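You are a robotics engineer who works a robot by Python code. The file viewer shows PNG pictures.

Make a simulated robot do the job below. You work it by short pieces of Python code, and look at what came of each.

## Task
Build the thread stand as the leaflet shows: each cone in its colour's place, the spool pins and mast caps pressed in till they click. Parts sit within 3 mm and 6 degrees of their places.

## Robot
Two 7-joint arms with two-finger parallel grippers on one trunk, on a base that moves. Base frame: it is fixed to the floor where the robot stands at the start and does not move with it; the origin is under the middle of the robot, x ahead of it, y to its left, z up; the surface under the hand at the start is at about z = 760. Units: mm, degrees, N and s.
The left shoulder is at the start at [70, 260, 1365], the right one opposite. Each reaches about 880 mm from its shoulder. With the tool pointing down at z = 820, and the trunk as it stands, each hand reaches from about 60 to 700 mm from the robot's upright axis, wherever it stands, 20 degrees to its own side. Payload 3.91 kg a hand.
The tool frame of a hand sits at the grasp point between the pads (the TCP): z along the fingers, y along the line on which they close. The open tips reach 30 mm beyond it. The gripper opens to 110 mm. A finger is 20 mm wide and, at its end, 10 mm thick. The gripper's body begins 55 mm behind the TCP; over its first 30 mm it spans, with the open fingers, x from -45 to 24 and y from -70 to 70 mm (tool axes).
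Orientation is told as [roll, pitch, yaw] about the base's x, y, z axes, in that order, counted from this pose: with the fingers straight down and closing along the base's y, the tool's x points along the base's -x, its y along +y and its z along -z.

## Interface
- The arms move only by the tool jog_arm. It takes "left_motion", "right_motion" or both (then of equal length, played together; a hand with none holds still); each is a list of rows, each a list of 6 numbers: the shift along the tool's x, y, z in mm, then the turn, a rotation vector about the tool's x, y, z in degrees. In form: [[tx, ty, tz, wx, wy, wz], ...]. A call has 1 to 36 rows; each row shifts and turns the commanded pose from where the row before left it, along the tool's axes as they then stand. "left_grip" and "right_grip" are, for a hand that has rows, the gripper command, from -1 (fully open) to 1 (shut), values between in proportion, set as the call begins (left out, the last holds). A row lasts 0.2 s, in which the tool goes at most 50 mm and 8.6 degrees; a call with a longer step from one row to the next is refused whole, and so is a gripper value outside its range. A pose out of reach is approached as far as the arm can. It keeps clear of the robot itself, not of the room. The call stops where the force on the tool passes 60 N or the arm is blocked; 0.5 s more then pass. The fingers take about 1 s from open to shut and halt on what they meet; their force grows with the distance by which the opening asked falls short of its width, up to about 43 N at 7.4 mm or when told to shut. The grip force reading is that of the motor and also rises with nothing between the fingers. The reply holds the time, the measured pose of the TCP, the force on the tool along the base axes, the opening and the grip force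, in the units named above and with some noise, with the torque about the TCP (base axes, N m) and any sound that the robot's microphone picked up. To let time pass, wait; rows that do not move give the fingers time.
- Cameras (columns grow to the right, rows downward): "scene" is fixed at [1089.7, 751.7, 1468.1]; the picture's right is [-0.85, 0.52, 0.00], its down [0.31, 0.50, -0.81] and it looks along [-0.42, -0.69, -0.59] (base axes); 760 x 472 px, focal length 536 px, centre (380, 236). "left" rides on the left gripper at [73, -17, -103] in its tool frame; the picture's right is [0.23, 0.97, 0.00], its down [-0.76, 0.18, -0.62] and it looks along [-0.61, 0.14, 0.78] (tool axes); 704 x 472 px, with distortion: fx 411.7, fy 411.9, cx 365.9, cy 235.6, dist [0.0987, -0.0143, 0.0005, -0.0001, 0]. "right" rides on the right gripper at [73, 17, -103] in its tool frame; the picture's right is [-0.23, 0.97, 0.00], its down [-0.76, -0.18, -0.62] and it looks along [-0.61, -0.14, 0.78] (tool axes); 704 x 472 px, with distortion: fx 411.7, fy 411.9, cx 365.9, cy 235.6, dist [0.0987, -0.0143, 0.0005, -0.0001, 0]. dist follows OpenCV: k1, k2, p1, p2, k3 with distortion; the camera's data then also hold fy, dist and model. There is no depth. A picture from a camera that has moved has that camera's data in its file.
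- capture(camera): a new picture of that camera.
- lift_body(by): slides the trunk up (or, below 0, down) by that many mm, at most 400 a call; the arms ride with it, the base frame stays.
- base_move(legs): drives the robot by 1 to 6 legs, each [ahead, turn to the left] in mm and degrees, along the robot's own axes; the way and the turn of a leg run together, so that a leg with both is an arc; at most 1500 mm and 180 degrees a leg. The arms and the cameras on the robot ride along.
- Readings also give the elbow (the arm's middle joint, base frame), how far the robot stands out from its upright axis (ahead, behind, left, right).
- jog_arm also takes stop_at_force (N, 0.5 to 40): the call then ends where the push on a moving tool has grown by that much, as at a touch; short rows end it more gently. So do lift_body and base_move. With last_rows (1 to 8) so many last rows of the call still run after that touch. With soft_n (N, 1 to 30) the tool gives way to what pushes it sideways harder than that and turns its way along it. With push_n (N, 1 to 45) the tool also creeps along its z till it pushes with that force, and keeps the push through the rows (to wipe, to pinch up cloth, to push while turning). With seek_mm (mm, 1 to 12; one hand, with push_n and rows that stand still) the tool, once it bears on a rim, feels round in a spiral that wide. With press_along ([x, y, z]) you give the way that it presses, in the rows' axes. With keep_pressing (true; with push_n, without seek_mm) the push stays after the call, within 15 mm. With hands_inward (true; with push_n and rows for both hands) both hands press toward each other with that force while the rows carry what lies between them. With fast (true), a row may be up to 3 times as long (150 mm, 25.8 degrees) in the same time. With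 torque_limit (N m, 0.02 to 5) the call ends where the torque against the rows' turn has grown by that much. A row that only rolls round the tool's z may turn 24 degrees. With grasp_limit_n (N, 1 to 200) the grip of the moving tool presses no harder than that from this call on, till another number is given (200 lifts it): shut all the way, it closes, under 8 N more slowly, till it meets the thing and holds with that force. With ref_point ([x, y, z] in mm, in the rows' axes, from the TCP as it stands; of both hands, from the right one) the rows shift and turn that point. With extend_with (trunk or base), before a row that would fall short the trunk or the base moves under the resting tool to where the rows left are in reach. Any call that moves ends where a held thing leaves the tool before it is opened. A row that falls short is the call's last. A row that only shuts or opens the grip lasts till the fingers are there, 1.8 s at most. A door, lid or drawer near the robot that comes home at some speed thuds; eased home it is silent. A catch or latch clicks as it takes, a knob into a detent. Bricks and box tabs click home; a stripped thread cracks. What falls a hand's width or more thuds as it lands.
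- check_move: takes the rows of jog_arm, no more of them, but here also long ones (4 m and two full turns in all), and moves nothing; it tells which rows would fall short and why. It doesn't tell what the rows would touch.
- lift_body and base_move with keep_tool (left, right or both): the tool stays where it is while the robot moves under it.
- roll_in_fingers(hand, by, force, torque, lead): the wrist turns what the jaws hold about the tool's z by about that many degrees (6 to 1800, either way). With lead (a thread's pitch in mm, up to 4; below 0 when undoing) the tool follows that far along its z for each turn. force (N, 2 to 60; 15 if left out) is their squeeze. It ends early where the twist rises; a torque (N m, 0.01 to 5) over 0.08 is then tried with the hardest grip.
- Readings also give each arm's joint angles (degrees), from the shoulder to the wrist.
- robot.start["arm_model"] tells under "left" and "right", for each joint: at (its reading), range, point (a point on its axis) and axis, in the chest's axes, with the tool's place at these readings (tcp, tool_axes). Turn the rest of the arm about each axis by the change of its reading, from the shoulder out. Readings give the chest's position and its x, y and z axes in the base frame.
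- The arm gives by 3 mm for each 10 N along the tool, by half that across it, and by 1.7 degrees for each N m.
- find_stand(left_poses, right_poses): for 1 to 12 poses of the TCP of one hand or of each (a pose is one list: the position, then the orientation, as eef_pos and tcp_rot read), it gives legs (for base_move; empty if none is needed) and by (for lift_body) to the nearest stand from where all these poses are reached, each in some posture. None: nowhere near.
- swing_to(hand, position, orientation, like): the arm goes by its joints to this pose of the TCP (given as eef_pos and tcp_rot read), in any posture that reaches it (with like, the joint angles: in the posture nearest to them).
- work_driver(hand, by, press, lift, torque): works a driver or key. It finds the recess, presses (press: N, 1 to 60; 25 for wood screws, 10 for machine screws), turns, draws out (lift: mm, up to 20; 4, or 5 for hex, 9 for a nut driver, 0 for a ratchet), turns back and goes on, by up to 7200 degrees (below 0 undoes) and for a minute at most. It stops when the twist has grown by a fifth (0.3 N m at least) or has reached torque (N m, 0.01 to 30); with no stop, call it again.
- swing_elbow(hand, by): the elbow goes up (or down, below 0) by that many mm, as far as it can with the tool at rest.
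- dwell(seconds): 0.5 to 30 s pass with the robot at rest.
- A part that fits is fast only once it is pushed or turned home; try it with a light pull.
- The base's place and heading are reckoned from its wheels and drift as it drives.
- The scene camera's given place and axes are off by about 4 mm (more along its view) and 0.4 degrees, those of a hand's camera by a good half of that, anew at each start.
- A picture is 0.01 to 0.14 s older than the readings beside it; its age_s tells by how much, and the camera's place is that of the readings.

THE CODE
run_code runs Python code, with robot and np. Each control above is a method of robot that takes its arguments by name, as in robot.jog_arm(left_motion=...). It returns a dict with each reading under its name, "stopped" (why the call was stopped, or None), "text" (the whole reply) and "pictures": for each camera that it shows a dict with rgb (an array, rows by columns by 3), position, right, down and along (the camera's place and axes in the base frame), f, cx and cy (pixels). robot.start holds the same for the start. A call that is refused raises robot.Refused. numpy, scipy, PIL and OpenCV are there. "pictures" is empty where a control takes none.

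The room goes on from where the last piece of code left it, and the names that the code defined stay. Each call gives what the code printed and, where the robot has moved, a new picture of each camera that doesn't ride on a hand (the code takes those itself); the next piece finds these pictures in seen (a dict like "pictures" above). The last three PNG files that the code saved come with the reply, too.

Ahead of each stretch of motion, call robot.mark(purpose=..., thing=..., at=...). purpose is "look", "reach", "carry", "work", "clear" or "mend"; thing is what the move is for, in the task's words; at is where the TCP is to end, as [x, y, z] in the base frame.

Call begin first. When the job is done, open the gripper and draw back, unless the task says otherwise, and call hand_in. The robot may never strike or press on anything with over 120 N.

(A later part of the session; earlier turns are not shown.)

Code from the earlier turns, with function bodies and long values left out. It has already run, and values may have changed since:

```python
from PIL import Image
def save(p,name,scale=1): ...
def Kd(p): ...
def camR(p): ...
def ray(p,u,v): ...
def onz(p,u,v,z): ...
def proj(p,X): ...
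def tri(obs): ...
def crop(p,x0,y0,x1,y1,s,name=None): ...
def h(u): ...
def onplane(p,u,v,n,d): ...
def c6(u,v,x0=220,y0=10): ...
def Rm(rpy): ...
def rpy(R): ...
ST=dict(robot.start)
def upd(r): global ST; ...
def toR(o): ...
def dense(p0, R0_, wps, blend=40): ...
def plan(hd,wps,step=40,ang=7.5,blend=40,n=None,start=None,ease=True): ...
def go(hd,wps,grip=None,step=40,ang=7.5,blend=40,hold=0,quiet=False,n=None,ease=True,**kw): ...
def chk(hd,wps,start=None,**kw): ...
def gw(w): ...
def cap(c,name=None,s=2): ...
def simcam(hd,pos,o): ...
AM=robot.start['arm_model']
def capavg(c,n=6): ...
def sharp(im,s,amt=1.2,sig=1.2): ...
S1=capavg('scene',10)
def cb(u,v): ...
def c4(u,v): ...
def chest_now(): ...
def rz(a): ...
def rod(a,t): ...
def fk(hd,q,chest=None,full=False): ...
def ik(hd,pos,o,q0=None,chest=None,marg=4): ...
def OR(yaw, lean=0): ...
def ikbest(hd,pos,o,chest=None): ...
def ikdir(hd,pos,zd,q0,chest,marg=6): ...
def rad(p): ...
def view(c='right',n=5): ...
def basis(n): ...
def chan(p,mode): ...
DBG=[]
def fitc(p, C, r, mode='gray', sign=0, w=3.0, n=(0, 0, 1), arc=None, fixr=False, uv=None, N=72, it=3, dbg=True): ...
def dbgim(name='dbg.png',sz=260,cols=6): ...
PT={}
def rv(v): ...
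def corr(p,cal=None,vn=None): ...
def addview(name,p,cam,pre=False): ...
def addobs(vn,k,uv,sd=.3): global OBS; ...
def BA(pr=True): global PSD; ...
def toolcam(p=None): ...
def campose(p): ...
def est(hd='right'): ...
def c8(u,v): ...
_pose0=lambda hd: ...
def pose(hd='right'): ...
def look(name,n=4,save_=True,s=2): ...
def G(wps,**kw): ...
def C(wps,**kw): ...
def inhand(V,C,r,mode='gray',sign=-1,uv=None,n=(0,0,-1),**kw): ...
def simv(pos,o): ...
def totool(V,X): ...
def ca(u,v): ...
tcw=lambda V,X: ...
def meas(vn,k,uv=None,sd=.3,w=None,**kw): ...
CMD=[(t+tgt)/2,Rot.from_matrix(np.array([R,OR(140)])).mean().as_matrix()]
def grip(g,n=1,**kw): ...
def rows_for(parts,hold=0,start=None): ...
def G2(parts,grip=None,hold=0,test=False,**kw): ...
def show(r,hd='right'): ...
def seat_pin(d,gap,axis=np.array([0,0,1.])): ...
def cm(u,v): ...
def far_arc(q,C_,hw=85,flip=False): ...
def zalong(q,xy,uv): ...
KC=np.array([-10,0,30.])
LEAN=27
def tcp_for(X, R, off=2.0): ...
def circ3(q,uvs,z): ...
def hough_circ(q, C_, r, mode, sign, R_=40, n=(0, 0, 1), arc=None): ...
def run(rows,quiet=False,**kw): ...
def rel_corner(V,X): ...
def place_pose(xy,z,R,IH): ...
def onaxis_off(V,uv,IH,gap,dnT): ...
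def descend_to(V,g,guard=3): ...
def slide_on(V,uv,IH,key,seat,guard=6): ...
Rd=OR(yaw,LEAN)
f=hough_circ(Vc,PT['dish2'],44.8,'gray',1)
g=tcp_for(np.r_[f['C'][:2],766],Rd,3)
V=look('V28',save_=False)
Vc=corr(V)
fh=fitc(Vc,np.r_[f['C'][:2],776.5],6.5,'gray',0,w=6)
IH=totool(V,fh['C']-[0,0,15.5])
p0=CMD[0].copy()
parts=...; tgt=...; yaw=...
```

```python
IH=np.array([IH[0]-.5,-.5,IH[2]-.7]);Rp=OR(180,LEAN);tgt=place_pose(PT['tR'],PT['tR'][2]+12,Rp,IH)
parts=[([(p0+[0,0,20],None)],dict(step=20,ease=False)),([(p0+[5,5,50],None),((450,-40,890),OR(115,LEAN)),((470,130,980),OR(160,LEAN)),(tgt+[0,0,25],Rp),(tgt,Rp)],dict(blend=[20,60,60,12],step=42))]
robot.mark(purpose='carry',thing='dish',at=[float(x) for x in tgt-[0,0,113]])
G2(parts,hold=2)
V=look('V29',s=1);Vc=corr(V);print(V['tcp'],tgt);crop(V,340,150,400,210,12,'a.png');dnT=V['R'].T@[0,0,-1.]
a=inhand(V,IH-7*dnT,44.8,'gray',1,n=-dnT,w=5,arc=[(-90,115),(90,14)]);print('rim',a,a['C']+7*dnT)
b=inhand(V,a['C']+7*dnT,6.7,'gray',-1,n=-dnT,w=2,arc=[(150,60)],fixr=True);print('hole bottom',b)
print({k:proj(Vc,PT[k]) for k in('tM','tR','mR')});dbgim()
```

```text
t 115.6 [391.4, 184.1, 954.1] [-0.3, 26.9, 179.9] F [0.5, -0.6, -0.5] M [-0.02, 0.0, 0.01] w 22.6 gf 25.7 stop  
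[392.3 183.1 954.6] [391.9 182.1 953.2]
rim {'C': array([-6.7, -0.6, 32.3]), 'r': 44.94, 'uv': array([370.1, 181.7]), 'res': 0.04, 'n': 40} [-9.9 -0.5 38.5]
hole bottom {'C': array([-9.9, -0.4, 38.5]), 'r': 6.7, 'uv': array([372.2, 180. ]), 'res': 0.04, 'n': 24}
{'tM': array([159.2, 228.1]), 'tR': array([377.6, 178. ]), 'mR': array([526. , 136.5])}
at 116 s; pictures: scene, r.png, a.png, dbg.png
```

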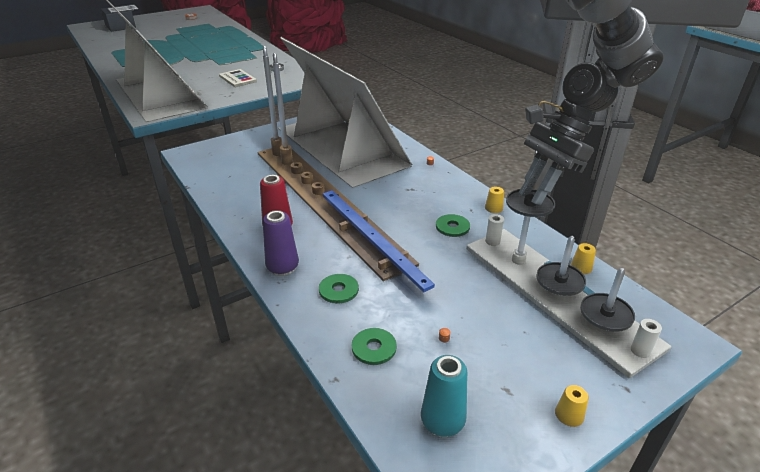

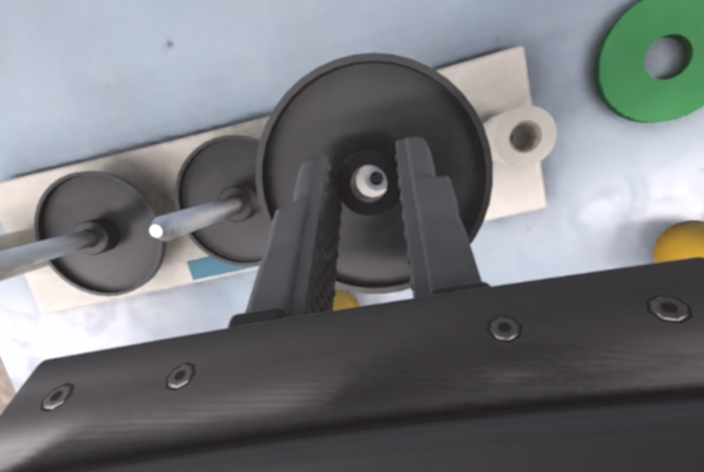

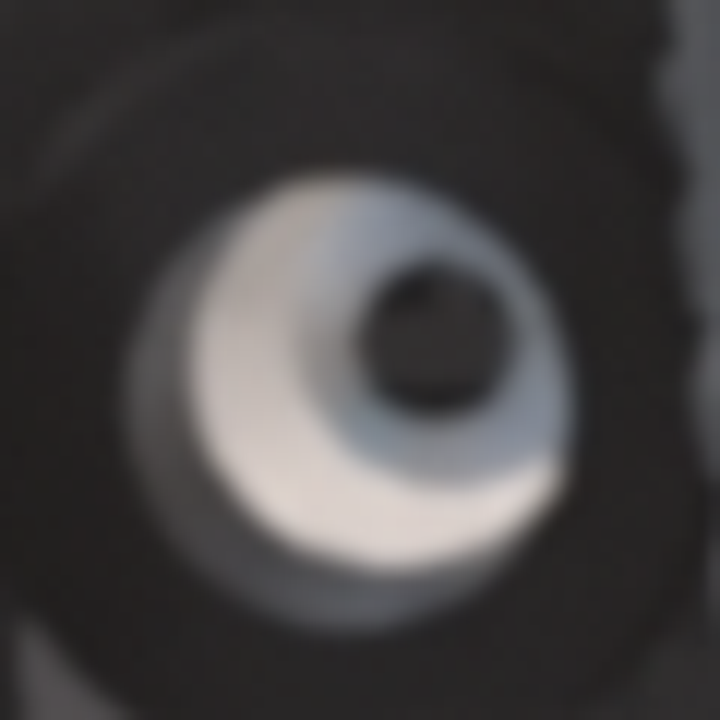

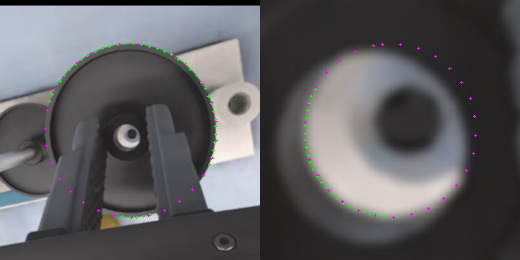

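```python
IH=b['C'].copy()
ft=fitc(Vc,PT['tR'],2.8,'gray',1,uv=(375.9,177.8),w=2);print(ft);addobs('V29','tR',ft['uv'])
meas('V29','tM',uv=(156,231));meas('V29','mR');meas('V29','felt1',w=5,arc=[(150,80)]);BA(False);print({k:PT[k] for k in('tL','tM','tR','felt1','felt2','felt3')});dbgim()
b_=slide_on(V,ft['uv'],IH,'R',800.5)
V=look('V30',s=1)
p0=CMD[0].copy()
for yaw in (160,140,120):
    Rd=OR(yaw,LEAN);g=tcp_for(np.r_[PT['felt1'][:2],762.5],Rd,3);tgt=g+[0,0,26]
    parts=[([(p0+[0,0,130],None),((470,100,950),OR((180+yaw)/2,LEAN)),(tgt+[0,0,45],Rd),(tgt,Rd)],dict(blend=[20,50,25],step=42))]
    print(yaw,end=' ');G2(parts,hold=2,test=True)
```

```text
{'C': array([400.6, 183.4, 902.4]), 'r': 2.8, 'uv': array([375.8, 178. ]), 'res': 0.04, 'n': 72}
{'tL': array([391.6, 392.4, 902.8]), 'tM': array([396.7, 285.9, 902.7]), 'tR': array([400.5, 182.8, 902.7]), 'felt1': array([429.4,   0.6, 769.2]), 'felt2': array([749.9,  56.5, 769.2]), 'felt3': array([765.3, 220. , 769.2])}
offset [-0.4 -0.3  0. ] gap 12.0
t 121.7 [390.5, 181.7, 840.2] [-0.3, 26.9, 179.9] F [-0.1, 0.3, 0.4] M [-0.02, 0.0, 0.0] w 22.6 gf 25.5 stop stopped in row 28 (right hand): the force on the tool changed by as much as was asked; the commanded 
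bottom at [399.5 181.9 801.6] seat 800.5
160 13 right hand would fall short: row 9 (row 9: joint 3, 5 at its end (1 is at the shoulder); short by 11.0 mm and 1.0 degrees; another posture of the arm reaches the last pose; with extend_with the robot looks for a place from which the rows are in reach)
140 13 every row is in reach
120 16 every row is in reach
at 122 s; pictures: scene, dbg.png, r.png
```

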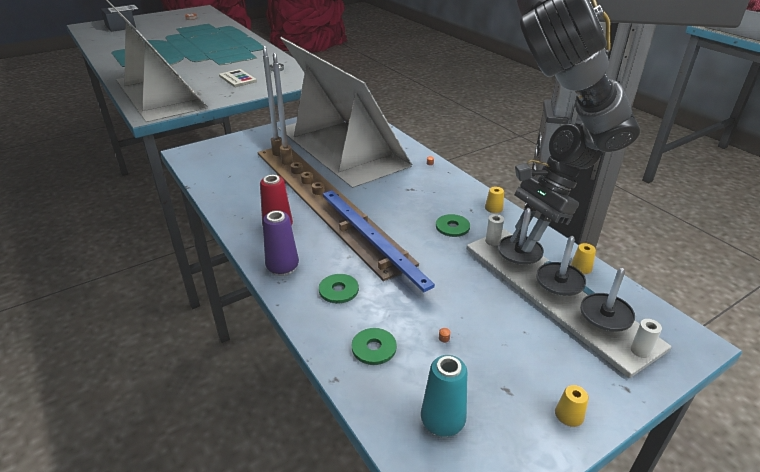

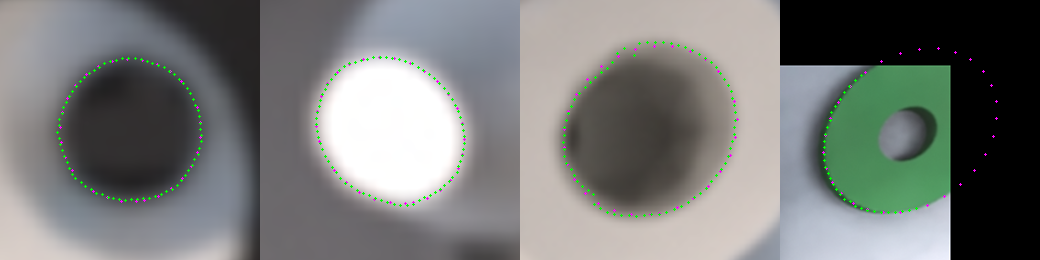

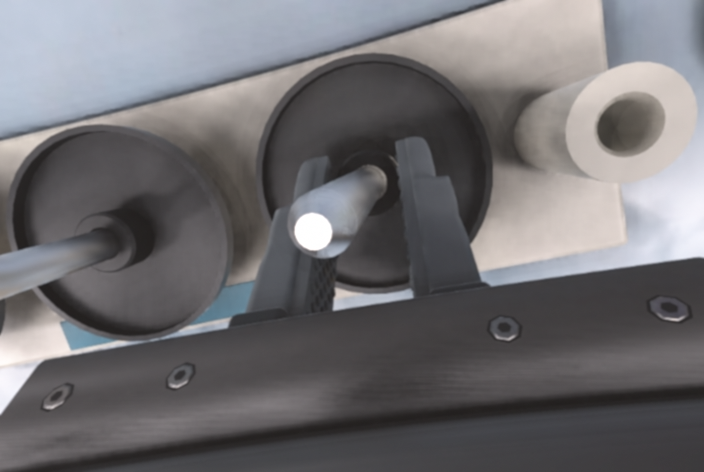

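```python
for yaw in (185,175):
    Rd=OR(yaw,LEAN);g=tcp_for(np.r_[PT['felt1'][:2],762.5],Rd,3);tgt=g+[0,0,26]
    for mid in [((500,140,945),(490,10,865)),((520,150,950),(510,10,860))]:
        parts=[([(p0+[0,0,130],None),(mid[0],OR(178,LEAN)),(mid[1],Rd),(tgt+[0,0,18],Rd),(tgt,Rd)],dict(blend=[20,50,40,9],step=42))]
        print(yaw,end=' ');G2(parts+[([(g,None)],dict(step=45))],test=True)
```

```text
185 14 right hand would fall short: row 11, 12 (row 11: joint 3, 5 at its end (1 is at the shoulder); short by 10.0 mm and 0.0 degrees; another posture of the arm reaches the last pose; with extend_with the robot looks for a place from which the rows are in reach)
185 15 right hand would fall short: row 13 (row 13: joint 3, 5 at its end (1 is at the shoulder); short by 39.0 mm and 0.0 degrees; another posture of the arm reaches the last pose; with extend_with the robot looks for a place from which the rows are in reach)
175 14 right hand would fall short: row 12 (row 12: joint 3, 5 at its end (1 is at the shoulder); short by 36.0 mm and 0.0 degrees; another posture of the arm reaches the last pose; with extend_with the robot looks for a place from which the rows are in reach)
175 15 right hand would fall short: row 13 (row 13: joint 3, 5 at its end (1 is at the shoulder); short by 29.0 mm and 0.0 degrees; another posture of the arm reaches the last pose; with extend_with the robot looks for a place from which the rows are in reach)
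at 122 s; pictures: scene
```

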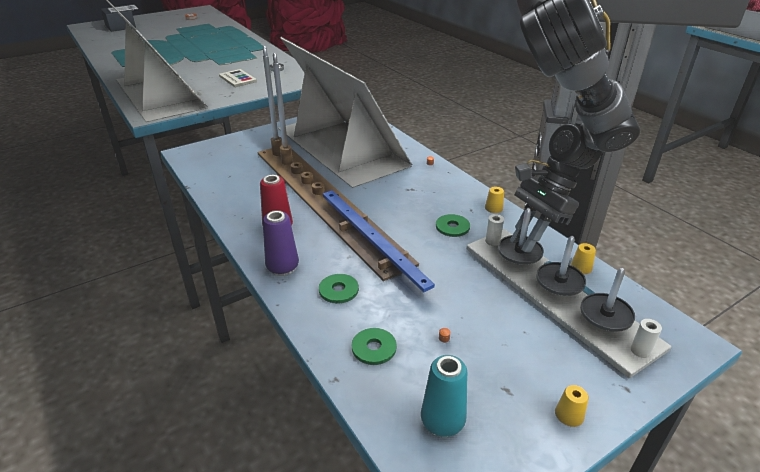

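```python
for yaw in (150,160,168,210,240,270):
    Rd=OR(yaw,LEAN);g=tcp_for(np.r_[PT['felt1'][:2],762.5],Rd,3);tgt=g+[0,0,26]
    mid=((520,150,950),(500,10,850))
    parts=[([(p0+[0,0,130],None),(mid[0],OR((180+yaw)/2,LEAN)),(mid[1],Rd),(tgt+[0,0,10],Rd),(tgt,Rd)],dict(blend=[20,50,40,5],step=42))]
    print(yaw,end=' ');G2(parts+[([(g,None)],dict(step=45))],test=True)
print(ST['right_joint angles'],ST['chest position'],ST['trunk travel left (down, up)'])
```

```text
150 14 every row is in reach
160 14 every row is in reach
168 14 every row is in reach
210 14 every row is in reach
240 16 every row is in reach
270 19 every row is in reach
[74.2, -9.7, -145.9, 102.9, -69.7, -33.0, 82.6] [27.3, 12.3, 1368.3] [-879.0, 61.0]
at 122 s; pictures: scene
```

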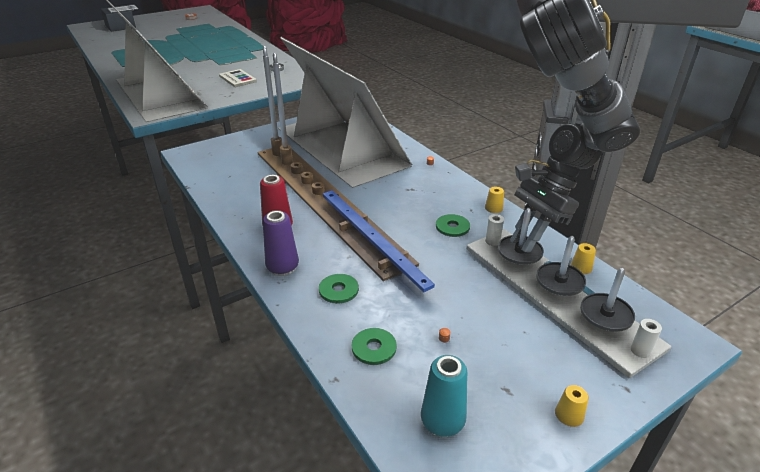

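```python
robot.mark(purpose='clear',thing='dish',at=[390,182,970])
grip(gw(45));p0=CMD[0].copy();yaw=210
Rd=OR(yaw,LEAN);g=tcp_for(np.r_[PT['felt1'][:2],762.5],Rd,3);tgt=g+[0,0,28]
robot.mark(purpose='reach',thing='felt',at=[float(x) for x in g])
parts=[([(p0+[0,0,130],None),((520,150,950),OR((180+yaw)/2,LEAN)),((500,10,850),Rd),(tgt+[0,0,10],Rd),(tgt,Rd)],dict(blend=[20,50,40,5],step=42))]
G2(parts,hold=2,grip=gw(80));V=look('V31',s=1);Vc=corr(V);print(V['tcp'],tgt,ST['right_joint angles'],ST['right_elbow'],ST['chest position'])
f=hough_circ(Vc,PT['felt1'],38,'green',-1);print(f,PT['felt1']);fh=fitc(Vc,f['C'],13,'green',1,w=4);print(fh);dbgim()
```

```text
t 122.2 [391.0, 181.7, 840.0] [-0.3, 26.9, 179.9] F [0.0, 0.4, -0.3] M [0.02, -0.01, -0.01] w 45.0 gf 0.0 stop  
t 126.4 [424.7, -2.7, 819.3] [-0.4, 27.2, -150.3] F [-0.7, -0.3, 0.4] M [-0.02, -0.02, -0.02] w 80.0 gf 0.0 stop  
[424.5  -2.7 819.3] [422.7  -3.3 821.8] [28.4, 44.2, -127.6, 119.0, 83.7, -71.0, -124.9] [534.6, -176.7, 1104.4] [26.0, 10.9, 1369.2]
{'C': array([429.3,   0.5, 769.2]), 'r': 38.56, 'uv': array([376.6, 184.5]), 'res': 0.07, 'n': 72, 'score': 0.95} [429.4   0.6 769.2]
{'C': array([429.3,   0.6, 769.2]), 'r': 12.91, 'uv': array([376.6, 184.4]), 'res': 0.08, 'n': 72}
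at 126 s; pictures: scene, r.png, dbg.png
```

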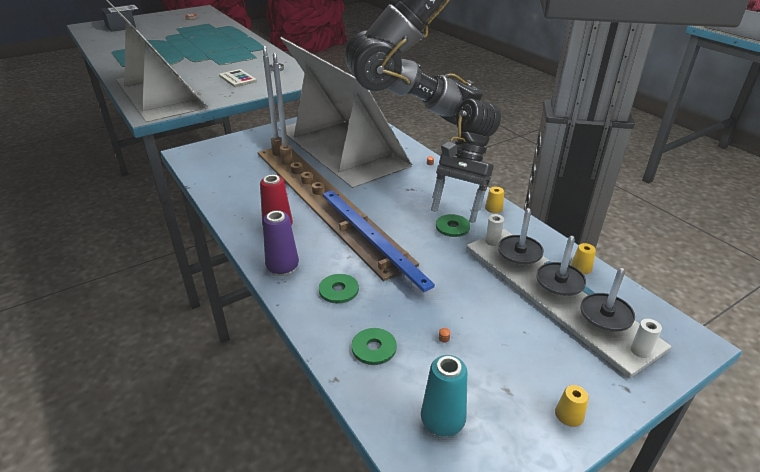

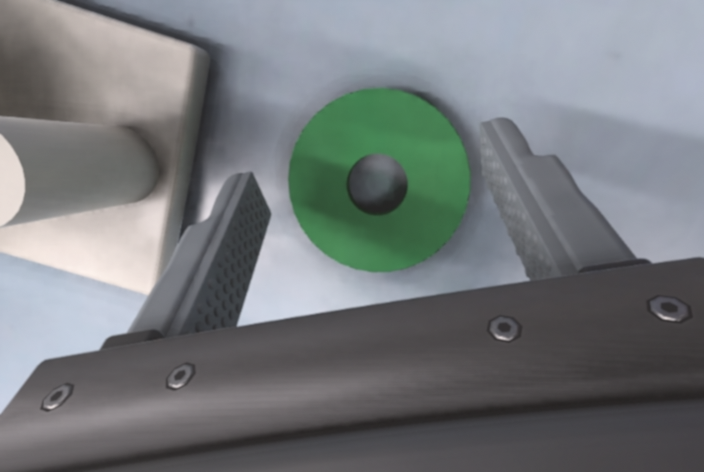

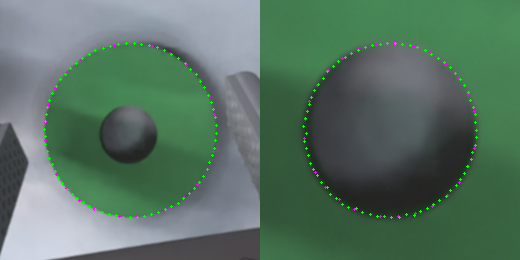

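```python
def touch_rows(V,g,over=4,back=1.5):
    d=g-V['tcp'];Rt=V['R'];lat=Rt.T@np.r_[d[:2],0];dn=Rt.T@[0,0,-1.];H=-d[2]-2.5;n=max(3,int(np.ceil(H/5)))
    return [dn*H/n+(lat*(.5,.3,.2)[i] if i<3 else 0) for i in range(n)]+[dn*1.5]*int((2.5+over)/1.5+1)+[-dn*back]
def L6(rows): return [[float(x) for x in (list(q)+[0]*6)[:6]] for q in rows]
g=tcp_for(np.r_[f['C'][:2],761.5],Rd,3.5);rows=touch_rows(V,g)
c=robot.check_move(right_motion=L6(rows))['text'];print(c)
q,e=ik('right',g,Rd,marg=1);print(q,e,fk('right',q,full=True)[2][3])
if 'every row' in c:
    run(rows,right_grip=gw(96),stop_at_force=2.5,last_rows=1);t,R=pose();print('corner',t+R@KC,ST['right_joint angles'],ST['right_elbow'])
    V=look('V32',s=1);Vc=corr(V);f=hough_circ(Vc,f['C'],38.3,'green',-1);print(f,rel_corner(V,f['C']));DBG.clear()
```

```text
every row is in reach
[  26.9   45.8 -123.1  114.1   64.6  -69.7 -109. ] 0.0075449245695745504 [ 533.3 -187.7 1109.8]
t 129.4 [421.0, -4.2, 792.5] [-0.4, 27.2, -150.4] F [-0.3, 0.1, 0.1] M [0.02, -0.02, 0.01] w 95.9 gf 0.0 stop  ['a touch in row 10; it went on from row 11']
corner [425.2  -2.8 761.8] [22.6, 46.5, -118.0, 114.0, 65.7, -68.1, -113.1] [521.6, -200.1, 1105.6]
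{'C': array([429.4,   1. , 769.2]), 'r': 38.8, 'uv': array([365.5, 179.1]), 'res': 0.06, 'n': 72, 'score': 0.95} [ 5.5 -1.3  7.5]
at 129 s; pictures: scene, r.png
```

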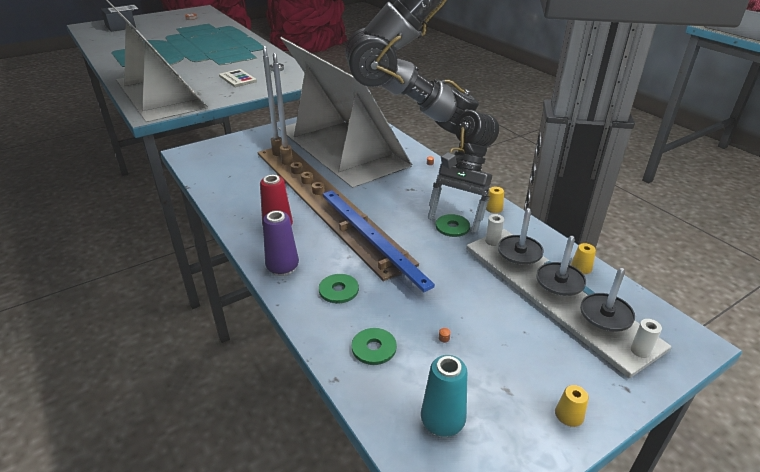

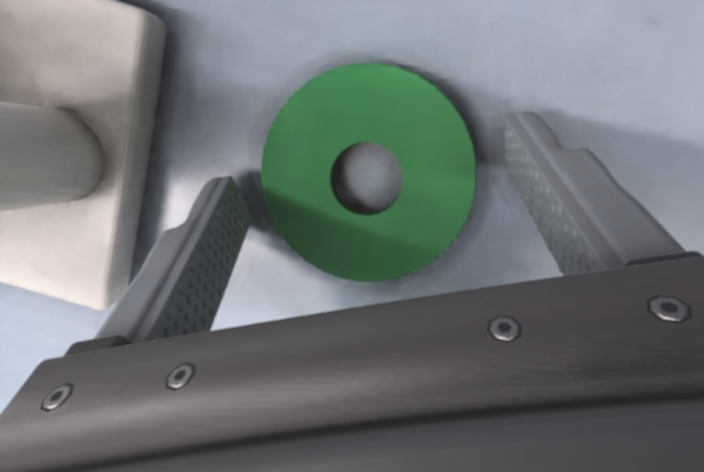

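```python
grip(1,grasp_limit_n=20)
V=look('V33',s=1);Vc=corr(V);f=hough_circ(Vc,f['C'],38.6,'green',-1,R_=10);print(f,rel_corner(V,f['C']));DBG.clear()
IH=totool(V,f['C']-[0,0,8]);print(IH)
S4=view('scene',6)
Image.fromarray(np.hstack([np.array(crop(S1,270,20,430,200,4)),np.array(crop(S4,270,20,430,200,4))])).save('a.png')
p0=CMD[0].copy()
def track(parts):
    # my own guess of the elbow's way along a path
    rows=rows_for(parts);p,R=CMD;q=np.array(ST['right_joint angles']);out=[]
    for r_ in rows:
        p=p+R@r_[:3];R=R@rv(r_[3:]);q,e=ik('right',p,R,q,marg=1);out.append((fk('right',q,full=True)[2][3].round().tolist(),round(q[4]),round(e)))
    return out
Rp=OR(185,LEAN);tgt=place_pose(PT['tR'],PT['tR'][2]+12,Rp,IH)
parts=[([(p0+[0,0,15],None)],dict(step=15,ease=False)),([(p0+[10,0,35],None),((510,20,855),OR(200,LEAN)),((520,150,965),OR(190,LEAN)),(tgt+[0,0,25],Rp),(tgt,Rp)],dict(blend=[10,40,50,12],step=40))]
G2(parts+[([(tgt-[0,0,110],None)],dict(step=45,ease=False))],test=True);print(track(parts))
```

```text
t 131.4 [421.2, -4.1, 792.7] [-0.5, 27.1, -150.3] F [0.2, 0.5, 0.5] M [0.02, 0.01, -0.02] w 71.0 gf 20.5 stop  
{'C': array([433.7,   3.3, 769.2]), 'r': 38.77, 'uv': array([365. , 166.1]), 'res': 0.06, 'n': 60, 'score': 0.76} [10.1 -0.5  7.3]
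[-1.4 -0.5 35.2]
17 right hand would fall short: row 11, 12, 13 (row 11: joint 6 at its end (1 is at the shoulder); short by 6.0 mm and 0.0 degrees; another posture of the arm reaches the last pose; with extend_with the robot looks for a place from which the rows are in reach)
[([524.0, -202.0, 1106.0], 69, 0), ([523.0, -201.0, 1105.0], 74, 0), ([529.0, -205.0, 1112.0], 78, 0), ([547.0, -229.0, 1143.0], 52, 0), ([497.0, -292.0, 1131.0], 8, 0), ([408.0, -292.0, 1070.0], 7, 0), ([412.0, -262.0, 1055.0], 6, 0), ([419.0, -226.0, 1043.0], 5, 0), ([428.0, -188.0, 1035.0], 4, 0), ([434.0, -153.0, 1031.0], 0, 0), ([441.0, -137.0, 1033.0], 0, 4), ([446.0, -128.0, 1035.0], 0, 15), ([446.0, -114.0, 1034.0], 0, 23), ([445.0, -109.0, 1034.0], 0, 15)]
at 131 s; pictures: scene, r.png, a.png
```

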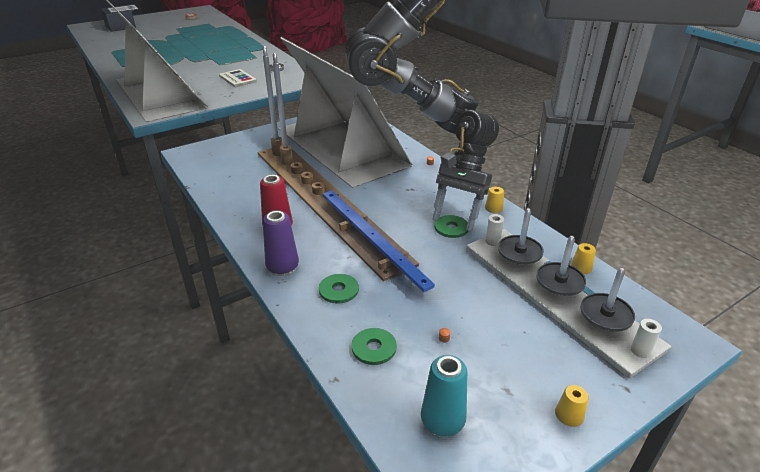

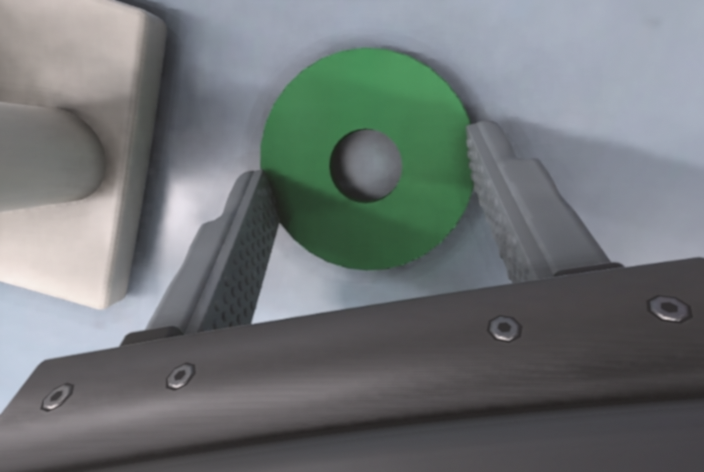

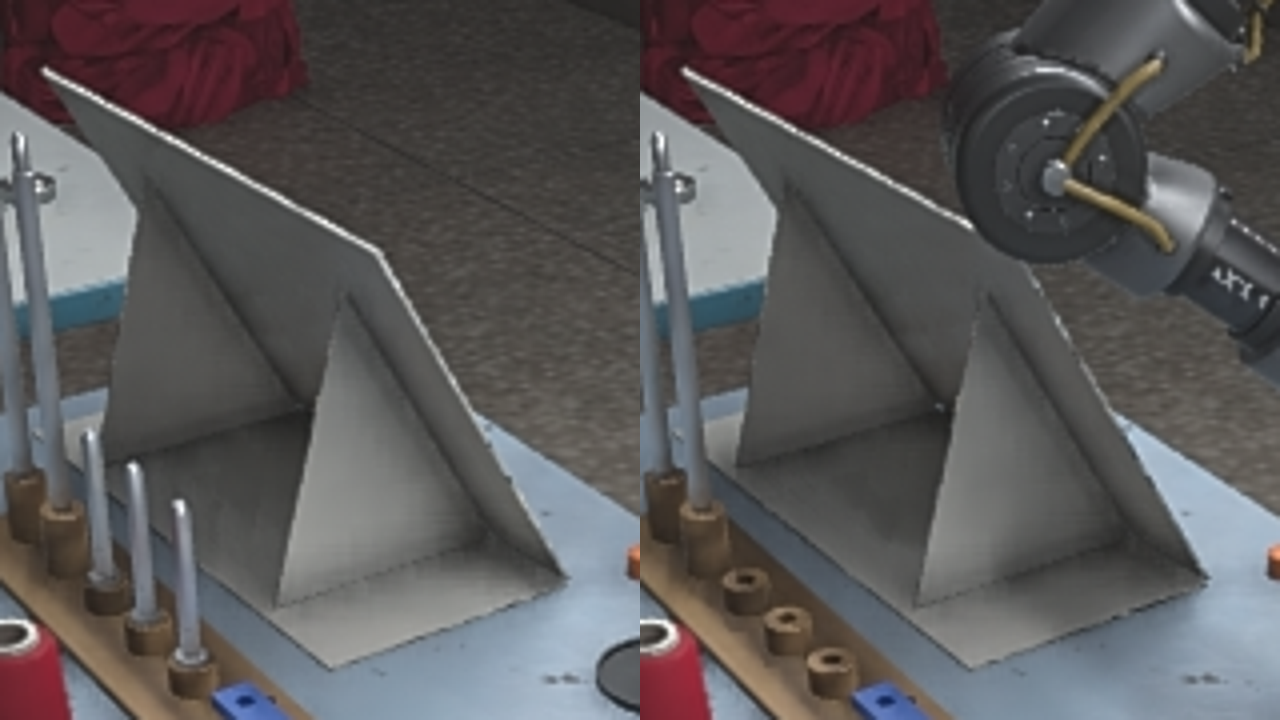

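```python
qn=np.array(ST['right_joint angles']);c0,C0=chest_now()
def segd(P_,a,b):
    a=np.array(a,float);b=np.array(b,float);t=np.clip((P_-a)@(b-a)/((b-a)@(b-a)),0,1);return np.linalg.norm(P_-a-t*(b-a))
def easel_d(P_): return min(segd(P_,(503,-280,1031),(522,-695,1031)),segd(P_,(503,-280,1031),(345,-292,761)))
def manifold(pos,R,chest=None):
    out=[]
    rs=np.random.RandomState(0);rg=np.array(AM['right']['range'])
    for i in range(150):
        q,e=ik('right',pos,R,rs.uniform(rg[:,0],rg[:,1]),chest,marg=1)
        if e<.5:
            el=fk('right',q,chest,True)[2][3];out.append((np.degrees(np.arctan2(el[1]+105,el[0]-271)),el,q))
    out.sort(key=lambda o:o[0]);last=None
    for a,el,q in out:
        if last is None or np.abs(q-last).max()>18: print('  az %4d'%a,el.round(),q.round());last=q
for pos,R,dz in [(p0+[0,0,55],Rd,55),((500,60,880),OR(190,LEAN),0),((500,60,900),OR(190,LEAN),55),(tgt+[0,0,20],Rp,55)]:
    print(np.round(pos),dz);manifold(pos,R,(c0+[0,0,dz],C0))
```

```text
[421.  -5. 848.] 55
  az -169 [  64. -144. 1107.] [-32. -22.  25. 116.  -4. -52. 170.]
  az -124 [ 155. -275. 1104.] [ -37.    4.   -4.  116.   17.  -53. -171.]
  az  -92 [ 261. -322. 1113.] [ -33.   23.  -25.  116.   31.  -56. -157.]
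  az  -72 [ 341. -325. 1124.] [ 155.  145.  137.  115.   41.  -58. -146.]
  az  -68 [ 358. -322. 1126.] [ -23.   37.  -47.  115.   43.  -59. -144.]
  az  -65 [ 368. -320. 1128.] [ 158.  142.  130.  115.   45.  -59. -143.]
  az  -61 [ 386. -315. 1131.] [ -19.   40.  -55.  115.   47.  -60. -140.]
  az  -57 [ 400. -310. 1133.] [ 164.  138.  121.  115.   49.  -60. -138.]
  az  -56 [ 405. -308. 1134.] [ -15.   42.  -61.  115.   49.  -61. -138.]
  az  -53 [ 419. -302. 1137.] [ 168.  136.  115.  115.   51.  -61. -135.]
  az  -49 [ 434. -294. 1139.] [  -9.   45.  -71.  115.   53.  -62. -133.]
  az  -36 [ 480. -259. 1149.] [   5.   48.  -91.  115.   59.  -65. -125.]
  az  -25 [ 512. -222. 1158.] [  17.   48. -109.  114.   63.  -67. -117.]
  az  -14 [ 539. -173. 1167.] [  30.   44. -129.  114.   67.  -70. -107.]
[500  60 880] 0
  az  -69 [ 298. -176.  998.] [-10.  10.   9. 122. -83. -94. -64.]
  az  -59 [ 342. -227. 1018.] [-12.  21.  -5. 123. -57. -91. -72.]
  az  -53 [ 378. -253. 1038.] [-12.  29. -16. 123. -36. -90. -79.]
  az  -48 [ 411. -263. 1055.] [-10.  36. -26. 124. -17. -90. -86.]
  az  -40 [ 453. -262. 1077.] [ -4.  43. -42. 124.   7. -90. -95.]
  az  -33 [ 486. -248. 1093.] [   4.   47.  -58.  124.   27.  -90. -103.]
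  az  -25 [ 518. -222. 1109.] [  15.   49.  -77.  123.   47.  -91. -110.]
  az  -14 [ 549. -177. 1125.] [  29.   48.  -99.  122.   70.  -92. -118.]
  az   21 [ 597.   20. 1227.] [  69.   29. -130.  122.  -83.  -60.   58.]
  az  140 [ 165.  -17. 1016.] [ -5. -22.  11. 122.  80. -60. 115.]
[500  60 900] 55
  az -172 [ 201. -114. 1052.] [-12.  -6.  -6. 115.  73. -64. 146.]
  az  -39 [ 454. -254. 1128.] [ -3.  42. -39. 117. -21. -85. -71.]
  az  -38 [ 461. -256. 1134.] [ -2.  43. -46. 118.  -2. -84. -84.]
  az  -38 [ 447. -244. 1120.] [ -3.  39. -33. 117. -43. -85. -56.]
  az  -37 [ 464. -255. 1136.] [ -1.  44. -49. 118.   6. -84. -89.]
  az  -37 [ 444. -238. 1115.] [ -2.  38. -31. 116. -52. -85. -50.]
  az  -36 [ 468. -252. 1137.] [  0.  44. -53. 118.  16. -84. -96.]
  az  -36 [ 442. -232. 1112.] [ -2.  37. -29. 116. -59. -85. -44.]
  az  -36 [ 469. -251. 1137.] [  1.  44. -54. 117.  18. -84. -97.]
  az  -36 [ 440. -228. 1109.] [ -1.  36. -28. 116. -64. -85. -41.]
  az  -35 [ 470. -249. 1137.] [   1.   44.  -56.  117.   24.  -85. -102.]
  az  -35 [ 439. -225. 1107.] [ -1.  35. -28. 115. -67. -85. -38.]
  az  -34 [ 473. -244. 1137.] [   3.   44.  -59.  117.   31.  -85. -107.]
  az  -32 [ 432. -208. 1098.] [  0.  32. -25. 114. -83. -86. -27.]
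  az  -32 [ 476. -236. 1135.] [   5.   44.  -64.  117.   43.  -85. -115.]
  az  -32 [ 433. -208. 1098.] [  0.  32. -25. 114. -83. -86. -27.]
  az  -32 [ 477. -234. 1135.] [   5.   44.  -65.  117.   45.  -85. -117.]
  az  -26 [ 482. -208. 1128.] [  10.   42.  -75.  115.   72.  -86. -136.]
  az    7 [ 587.  -63. 1223.] [  52.   39. -107.  114.  -83.  -68.   36.]
  az   19 [ 594.   10. 1268.] [  66.   30. -132.  115.  -70.  -62.   45.]
  az  152 [ 147.  -40. 1072.] [-10. -22.  13. 116.  59. -59. 136.]
[386. 181. 967.] 55
  az   -2 [ 403. -110. 1070.] [  11.   20.  -52.  120.  -16. -114.  -69.]
  az    3 [ 455.  -93. 1095.] [  20.   25.  -69.  120.    5. -114.  -75.]
  az   59 [ 455.  212. 1335.] [  79.   -7. -136.  117.  -83.  -33.   88.]
at 131 s; pictures: none, as the robot has not moved
```

```python
def simswing(qa,qb,chest):
    for s in np.linspace(0,1,11):
        q=qa+(qb-qa)*s;p,R,pt,ax=fk('right',q,chest,True);fe=p+R@IH
        nrm=R@(OR(0,LEAN).T@[0,0,1]);body=[p+R@np.array(b) for b in [(x,y,z) for x in(-45,24) for y in(-70,70) for z in(-55,-100)]+[(90,17,-110)]]
        print('%.1f'%s,'tcp',p.round(),'felt',fe.round(),'tilt %3d'%np.degrees(np.arccos(nrm[2])),'bodyz %d'%min(b[2] for b in body),'j6',pt[5].round(),'elbow',pt[3].round(),'easel %d'%easel_d(pt[3]))
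ch=(c0+[0,0,55],C0)
for pos,R,q0 in [(tgt+[10,0,45],Rp,[79,-7,-136,117,-78,-33,88]),((500,60,920),OR(190,LEAN),[66,30,-132,115,-70,-62,45]),((470,150,1000),OR(185,LEAN),[79,5,-136,117,-70,-40,70])]:
    qb,e=ik('right',pos,R,q0,ch,marg=5);print(np.round(pos),qb,e);simswing(qn,qb,ch)
```

```text
[396. 181. 992.] [  85.3   -8.1 -138.6  121.1  -79.   -30.4   89.9] 0.00040048252625626135
0.0 tcp [421.  -5. 848.] felt [433.   3. 816.] tilt   0 bodyz 876 j6 [ 346.  -50. 1017.] elbow [ 524. -203. 1162.] easel 153
0.1 tcp [369.  72. 853.] felt [376.  86. 822.] tilt  14 bodyz 866 j6 [ 321.   -3. 1021.] elbow [ 529. -156. 1153.] easel 176
0.2 tcp [313. 130. 867.] felt [314. 148. 836.] tilt  26 bodyz 871 j6 [ 298.   35. 1030.] elbow [ 533. -107. 1152.] easel 213
0.3 tcp [260. 166. 883.] felt [255. 185. 853.] tilt  36 bodyz 885 j6 [ 278.   63. 1042.] elbow [ 535.  -56. 1159.] easel 259
0.4 tcp [217. 179. 896.] felt [207. 197. 867.] tilt  42 bodyz 902 j6 [ 263.   84. 1054.] elbow [ 535.   -6. 1174.] easel 310
0.5 tcp [193. 176. 904.] felt [180. 190. 875.] tilt  45 bodyz 912 j6 [ 255.   99. 1066.] elbow [ 532.   42. 1195.] easel 362
0.6 tcp [191. 164. 908.] felt [178. 174. 876.] tilt  44 bodyz 924 j6 [ 256.  111. 1078.] elbow [ 525.   87. 1223.] easel 414
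0.7 tcp [216. 152. 910.] felt [205. 157. 877.] tilt  39 bodyz 942 j6 [ 263.  123. 1092.] elbow [ 515.  128. 1256.] easel 466
0.8 tcp [263. 148. 920.] felt [259. 150. 885.] tilt  30 bodyz 968 j6 [ 277.  137. 1109.] elbow [ 499.  165. 1293.] easel 516
0.9 tcp [327. 157. 945.] felt [332. 158. 910.] tilt  16 bodyz 989 j6 [ 294.  154. 1132.] elbow [ 479.  196. 1332.] easel 563
code77:5: RuntimeWarning: invalid value encountered in arccos
  print('%.1f'%s,'tcp',p.round(),'felt',fe.round(),'tilt %3d'%np.degrees(np.arccos(nrm[2])),'bodyz %d'%min(b[2] for b in body),'j6',pt[5].round(),'elbow',pt[3].round(),'easel %d'%easel_d(pt[3]))
Traceback (most recent call last):
  File "code77", line 8, in <module>
    qb,e=ik('right',pos,R,q0,ch,marg=5);print(np.round(pos),qb,e);simswing(qn,qb,ch)
                                                                  ~~~~~~~~^^^^^^^^^^
  File "code77", line 5, in simswing
    print('%.1f'%s,'tcp',p.round(),'felt',fe.round(),'tilt %3d'%np.degrees(np.arccos(nrm[2])),'bodyz %d'%min(b[2] for b in body),'j6',pt[5].round(),'elbow',pt[3].round(),'easel %d'%easel_d(pt[3]))
                                                     ~~~~~~~~~~^~~~~~~~~~~~~~~~~~~~~~~~~~~~~~
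ValueError: cannot convert float NaN to integer
at 131 s; pictures: none, as the robot has not moved
```

```python
robot.mark(purpose='carry',thing='felt',at=[386,181,840])
r=upd(robot.lift_body(by=55));show(r);CMD[0]=pose()[0];print(ST['chest position'],ST['right_elbow'],ST['trunk travel left (down, up)'])
V=look('V34',s=1);dnT=V['R'].T@[0,0,-1.]
a=inhand(V,IH-8*dnT,38.7,'green',-1,n=-dnT,w=5);b=inhand(V,IH-8*dnT,13,'green',1,n=-dnT,w=5);print(a,b,IH-8*dnT);DBG.clear()
S4=view('scene',6);crop(S4,410,140,510,240,8,'a.png')
for pos,R in [((500,20,880),OR(205,LEAN)),((550,50,900),OR(200,LEAN)),((570,90,930),OR(200,LEAN))]:
    print(pos);manifold(pos,R)
```

```text
t 132.6 [421.0, -4.8, 847.9] [-0.4, 27.1, -150.3] F [-0.1, 0.4, 0.1] M [-0.02, 0.01, -0.02] w 70.9 gf 20.6 stop  
[26.4, 11.7, 1424.2] [523.6, -203.2, 1159.9] [-935.0, 5.0]
{'C': array([ 2.3, -0.6, 28.1]), 'r': 38.69, 'uv': array([364.8, 165.9]), 'res': 0.08, 'n': 60} {'C': array([ 2.4, -0.1, 28.2]), 'r': 12.81, 'uv': array([366. , 165.5]), 'res': 0.1, 'n': 71} [ 2.3 -0.5 28.1]
(500, 20, 880)
  az -178 [ 126. -108. 1072.] [-20. -18.  25. 117.   8. -65. 164.]
  az -123 [ 192. -223. 1071.] [ -26.    2.    5.  117.   12.  -66. -171.]
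  az  -92 [ 264. -280. 1087.] [ -27.   18.   -8.  117.   14.  -67. -152.]
  az  -68 [ 350. -310. 1115.] [ -23.   33.  -22.  117.   14.  -68. -132.]
  az  -56 [ 409. -313. 1139.] [ 162.  138.  146.  117.   13.  -68. -118.]
  az  -52 [ 431. -310. 1148.] [ -15.   45.  -39.  117.   12.  -68. -112.]
  az  -47 [ 453. -305. 1158.] [ 169.  131.  135.  117.   11.  -69. -107.]
  az  -46 [ 459. -303. 1161.] [ -10.   49.  -47.  117.   11.  -69. -105.]
  az  -33 [ 520. -273. 1194.] [  7.  56. -70. 117.   8. -69. -86.]
  az  -25 [ 556. -241. 1217.] [ 22.  58. -89. 117.   5. -70. -73.]
  az  -17 [ 585. -203. 1238.] [  38.   57. -108.  117.    2.  -70.  -60.]
  az   -5 [ 612. -137. 1264.] [  56.   51. -132.  117.   -3.  -70.  -40.]
  az  171 [ 120.  -83. 1076.] [-17. -22.  30. 117.   7. -64. 159.]
(550, 50, 900)
  az -158 [ 210. -130. 1050.] [-13.  -5.   9. 114.  36. -71. 162.]
  az  -97 [ 258. -201. 1057.] [ -17.    8.   -1.  114.   24.  -73. -171.]
  az  -76 [ 303. -241. 1071.] [ -18.   18.   -6.  115.   10.  -74. -147.]
  az  -63 [ 352. -267. 1090.] [ -16.   27.  -10.  115.   -6.  -74. -122.]
  az  -51 [ 409. -277. 1116.] [-12.  37. -17. 114. -22. -73. -97.]
  az  -40 [ 464. -272. 1144.] [ -5.  45. -29. 114. -32. -72. -76.]
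  az  -30 [ 519. -253. 1179.] [  7.  52. -47. 114. -38. -70. -57.]
  az  -23 [ 555. -229. 1208.] [ 21.  56. -65. 114. -39. -68. -45.]
  az  -16 [ 585. -198. 1236.] [ 36.  57. -85. 114. -39. -66. -34.]
  az  -10 [ 606. -164. 1260.] [  49.   55. -104.  114.  -37.  -65.  -24.]
  az    0 [ 626. -102. 1296.] [  66.   48. -129.  114.  -33.  -62.  -11.]
  az   68 [ 404.  224. 1295.] [ 73. -20. 146. 115.   6. -56.  57.]
  az  138 [ 174.  -20. 1067.] [ -4. -22.  28. 114.  39. -67. 133.]
(570, 90, 930)
  az  -57 [ 338. -208. 1065.] [ -10.   19.   -9.  115.   11.  -82. -146.]
  az  -55 [ 346. -213. 1068.] [ -10.   20.   -5.  115.  -11.  -82. -128.]
  az  -54 [ 332. -190. 1060.] [  -8.   17.  -14.  114.   39.  -81. -171.]
  az  -51 [ 355. -211. 1070.] [  -9.   21.   -2.  114.  -27.  -81. -114.]
  az  -49 [ 326. -168. 1054.] [ -6.  14. -15. 113.  56. -80. 171.]
  az  -49 [ 362. -210. 1071.] [  -8.   22.   -1.  114.  -36.  -81. -106.]
  az  -49 [ 326. -168. 1054.] [ -6.  14. -15. 113.  56. -80. 171.]
  az  -46 [ 369. -208. 1073.] [ -7.  22.  -1. 114. -43. -81. -99.]
  az  -40 [ 313. -140. 1049.] [ -4.  10. -13. 112.  69. -79. 154.]
  az  -38 [ 393. -203. 1079.] [ -4.  25.  -2. 113. -59. -80. -81.]
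  az  -28 [ 453. -202. 1107.] [  3.  33. -14. 111. -75. -76. -54.]
  az  -22 [ 296. -116. 1046.] [ -3.   5.  -9. 111.  74. -77. 143.]
  az  -22 [ 504. -201. 1142.] [ 11.  42. -30. 111. -74. -72. -40.]
  az  -16 [ 549. -190. 1182.] [ 22.  48. -50. 112. -70. -68. -29.]
  az  -11 [ 584. -168. 1222.] [ 36.  52. -71. 112. -65. -64. -20.]
  az   -5 [ 607. -140. 1257.] [ 50.  52. -91. 113. -59. -61. -13.]
  az   -5 [ 290. -107. 1045.] [ -3.   3.  -7. 111.  75. -77. 140.]
  az   -3 [ 615. -128. 1270.] [ 55.  51. -99. 113. -57. -60. -10.]
  az    2 [ 628.  -89. 1304.] [  67.   48. -118.  113.  -51.  -58.   -3.]
  az   14 [ 629.  -11. 1352.] [  81.   36. -144.  114.  -39.  -54.    9.]
  az   68 [ 407.  237. 1341.] [ 81. -21. 146. 115.  11. -49.  52.]
  az  100 [ 264.  -69. 1046.] [ -1.  -4.   1. 111.  75. -73. 129.]
  az  111 [ 218.   33. 1075.] [  7. -22.  25. 112.  67. -66. 108.]
at 133 s; pictures: scene, r.png, a.png
```

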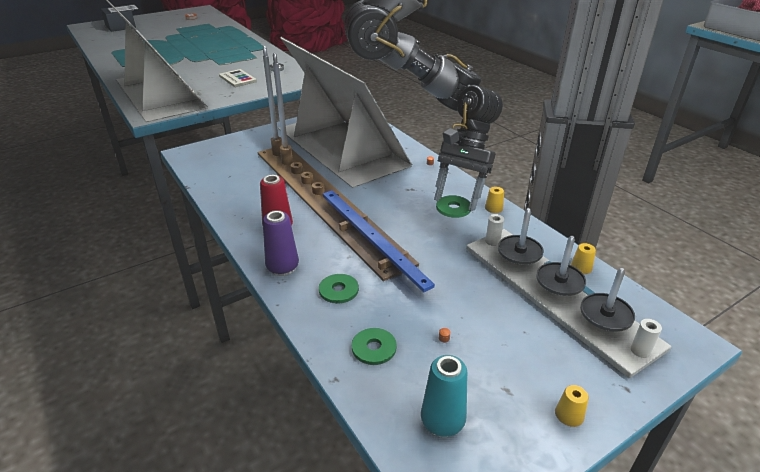

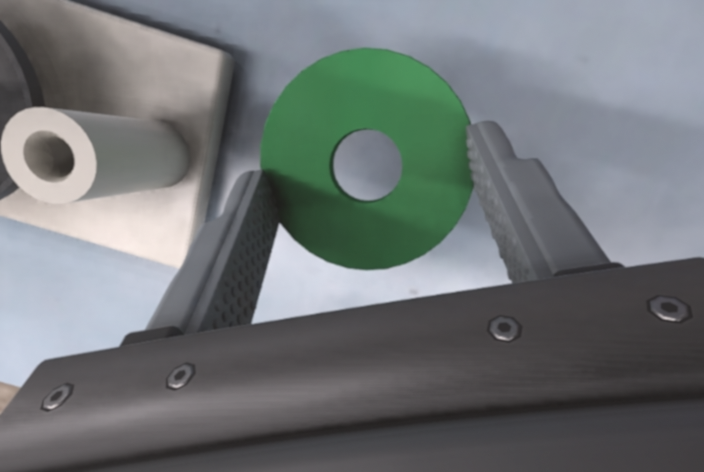

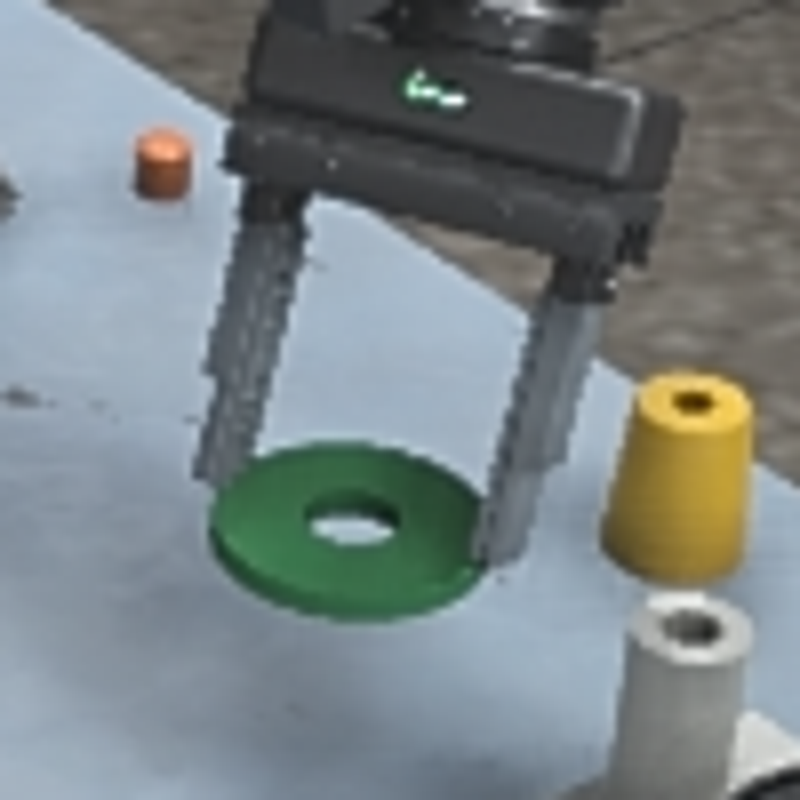

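```python
IH=(a['C']+b['C'])/2+8*dnT
G2([([((530,30,880),OR(203,LEAN))],dict(step=30))]);print(ST['right_joint angles'],ST['right_elbow'])
def felt_path(key,yaw):
    Rp=OR(yaw,LEAN);tgt=place_pose(PT['t'+key],PT['t'+key][2]+8,Rp,IH)
    return [([((535,150,970),OR((yaw+203)/2,LEAN)),(tgt+[0,0,28],Rp),(tgt,Rp)],dict(blend=[70,14],step=40))],tgt
parts,tgt=felt_path('R',188)
G2(parts+[([(tgt-[0,0,106],None)],dict(step=45,ease=False))],test=True);print(track(parts))
```

```text
t 134.1 [527.9, 30.2, 880.5] [-0.3, 27.2, -157.1] F [-0.2, 0.0, -0.5] M [0.01, -0.02, 0.0] w 70.9 gf 20.2 stop  
[23.5, 58.7, -82.8, 114.4, -10.0, -66.9, -61.8] [560.2, -235.4, 1221.3]
12 every row is in reach
[([559.0, -229.0, 1212.0], -27, 0), ([552.0, -190.0, 1186.0], -65, 0), ([596.0, -89.0, 1232.0], -83, 0), ([605.0, 8.0, 1290.0], -83, 0), ([579.0, 86.0, 1321.0], -83, 0), ([539.0, 144.0, 1333.0], -83, 0), ([494.0, 186.0, 1337.0], -83, 0), ([456.0, 210.0, 1329.0], -83, 0), ([455.0, 206.0, 1314.0], -81, 0)]
at 134 s; pictures: scene
```

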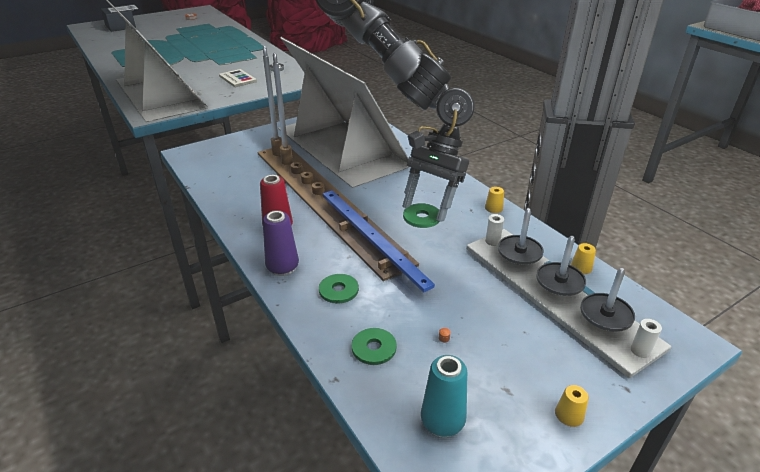

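```python
G2(parts,hold=2);print(ST['right_joint angles'],ST['right_elbow'])
V=look('V35',s=1);Vc=corr(V);dnT=V['R'].T@[0,0,-1.];print(V['tcp'],tgt)
b=inhand(V,IH-8*dnT,12.9,'green',1,n=-dnT,w=4);print(b,IH-8*dnT);print({k:proj(Vc,PT[k]) for k in('tM','tR','mR')})
crop(V,320,120,410,210,8,'a.png');DBG.clear()
```

```text
t 137.5 [387.9, 179.3, 945.0] [0.0, 26.8, -171.8] F [0.2, 0.4, -0.2] M [0.03, 0.01, 0.02] w 70.9 gf 20.5 stop  
[78.7, -8.1, -141.2, 114.7, -77.7, -36.1, 84.3] [449.0, 215.3, 1328.3]
[388.  178.3 945.5] [385.8 180.4 942.7]
{'C': array([ 2.2,  0.1, 28.1]), 'r': 12.53, 'uv': array([366.7, 166. ]), 'res': 0.13, 'n': 66} [ 2.3 -0.3 28.1]
{'tM': array([124. , 189.5]), 'tR': array([365.5, 168.9]), 'mR': array([524.3, 149.2])}
at 138 s; pictures: scene, r.png, a.png
```

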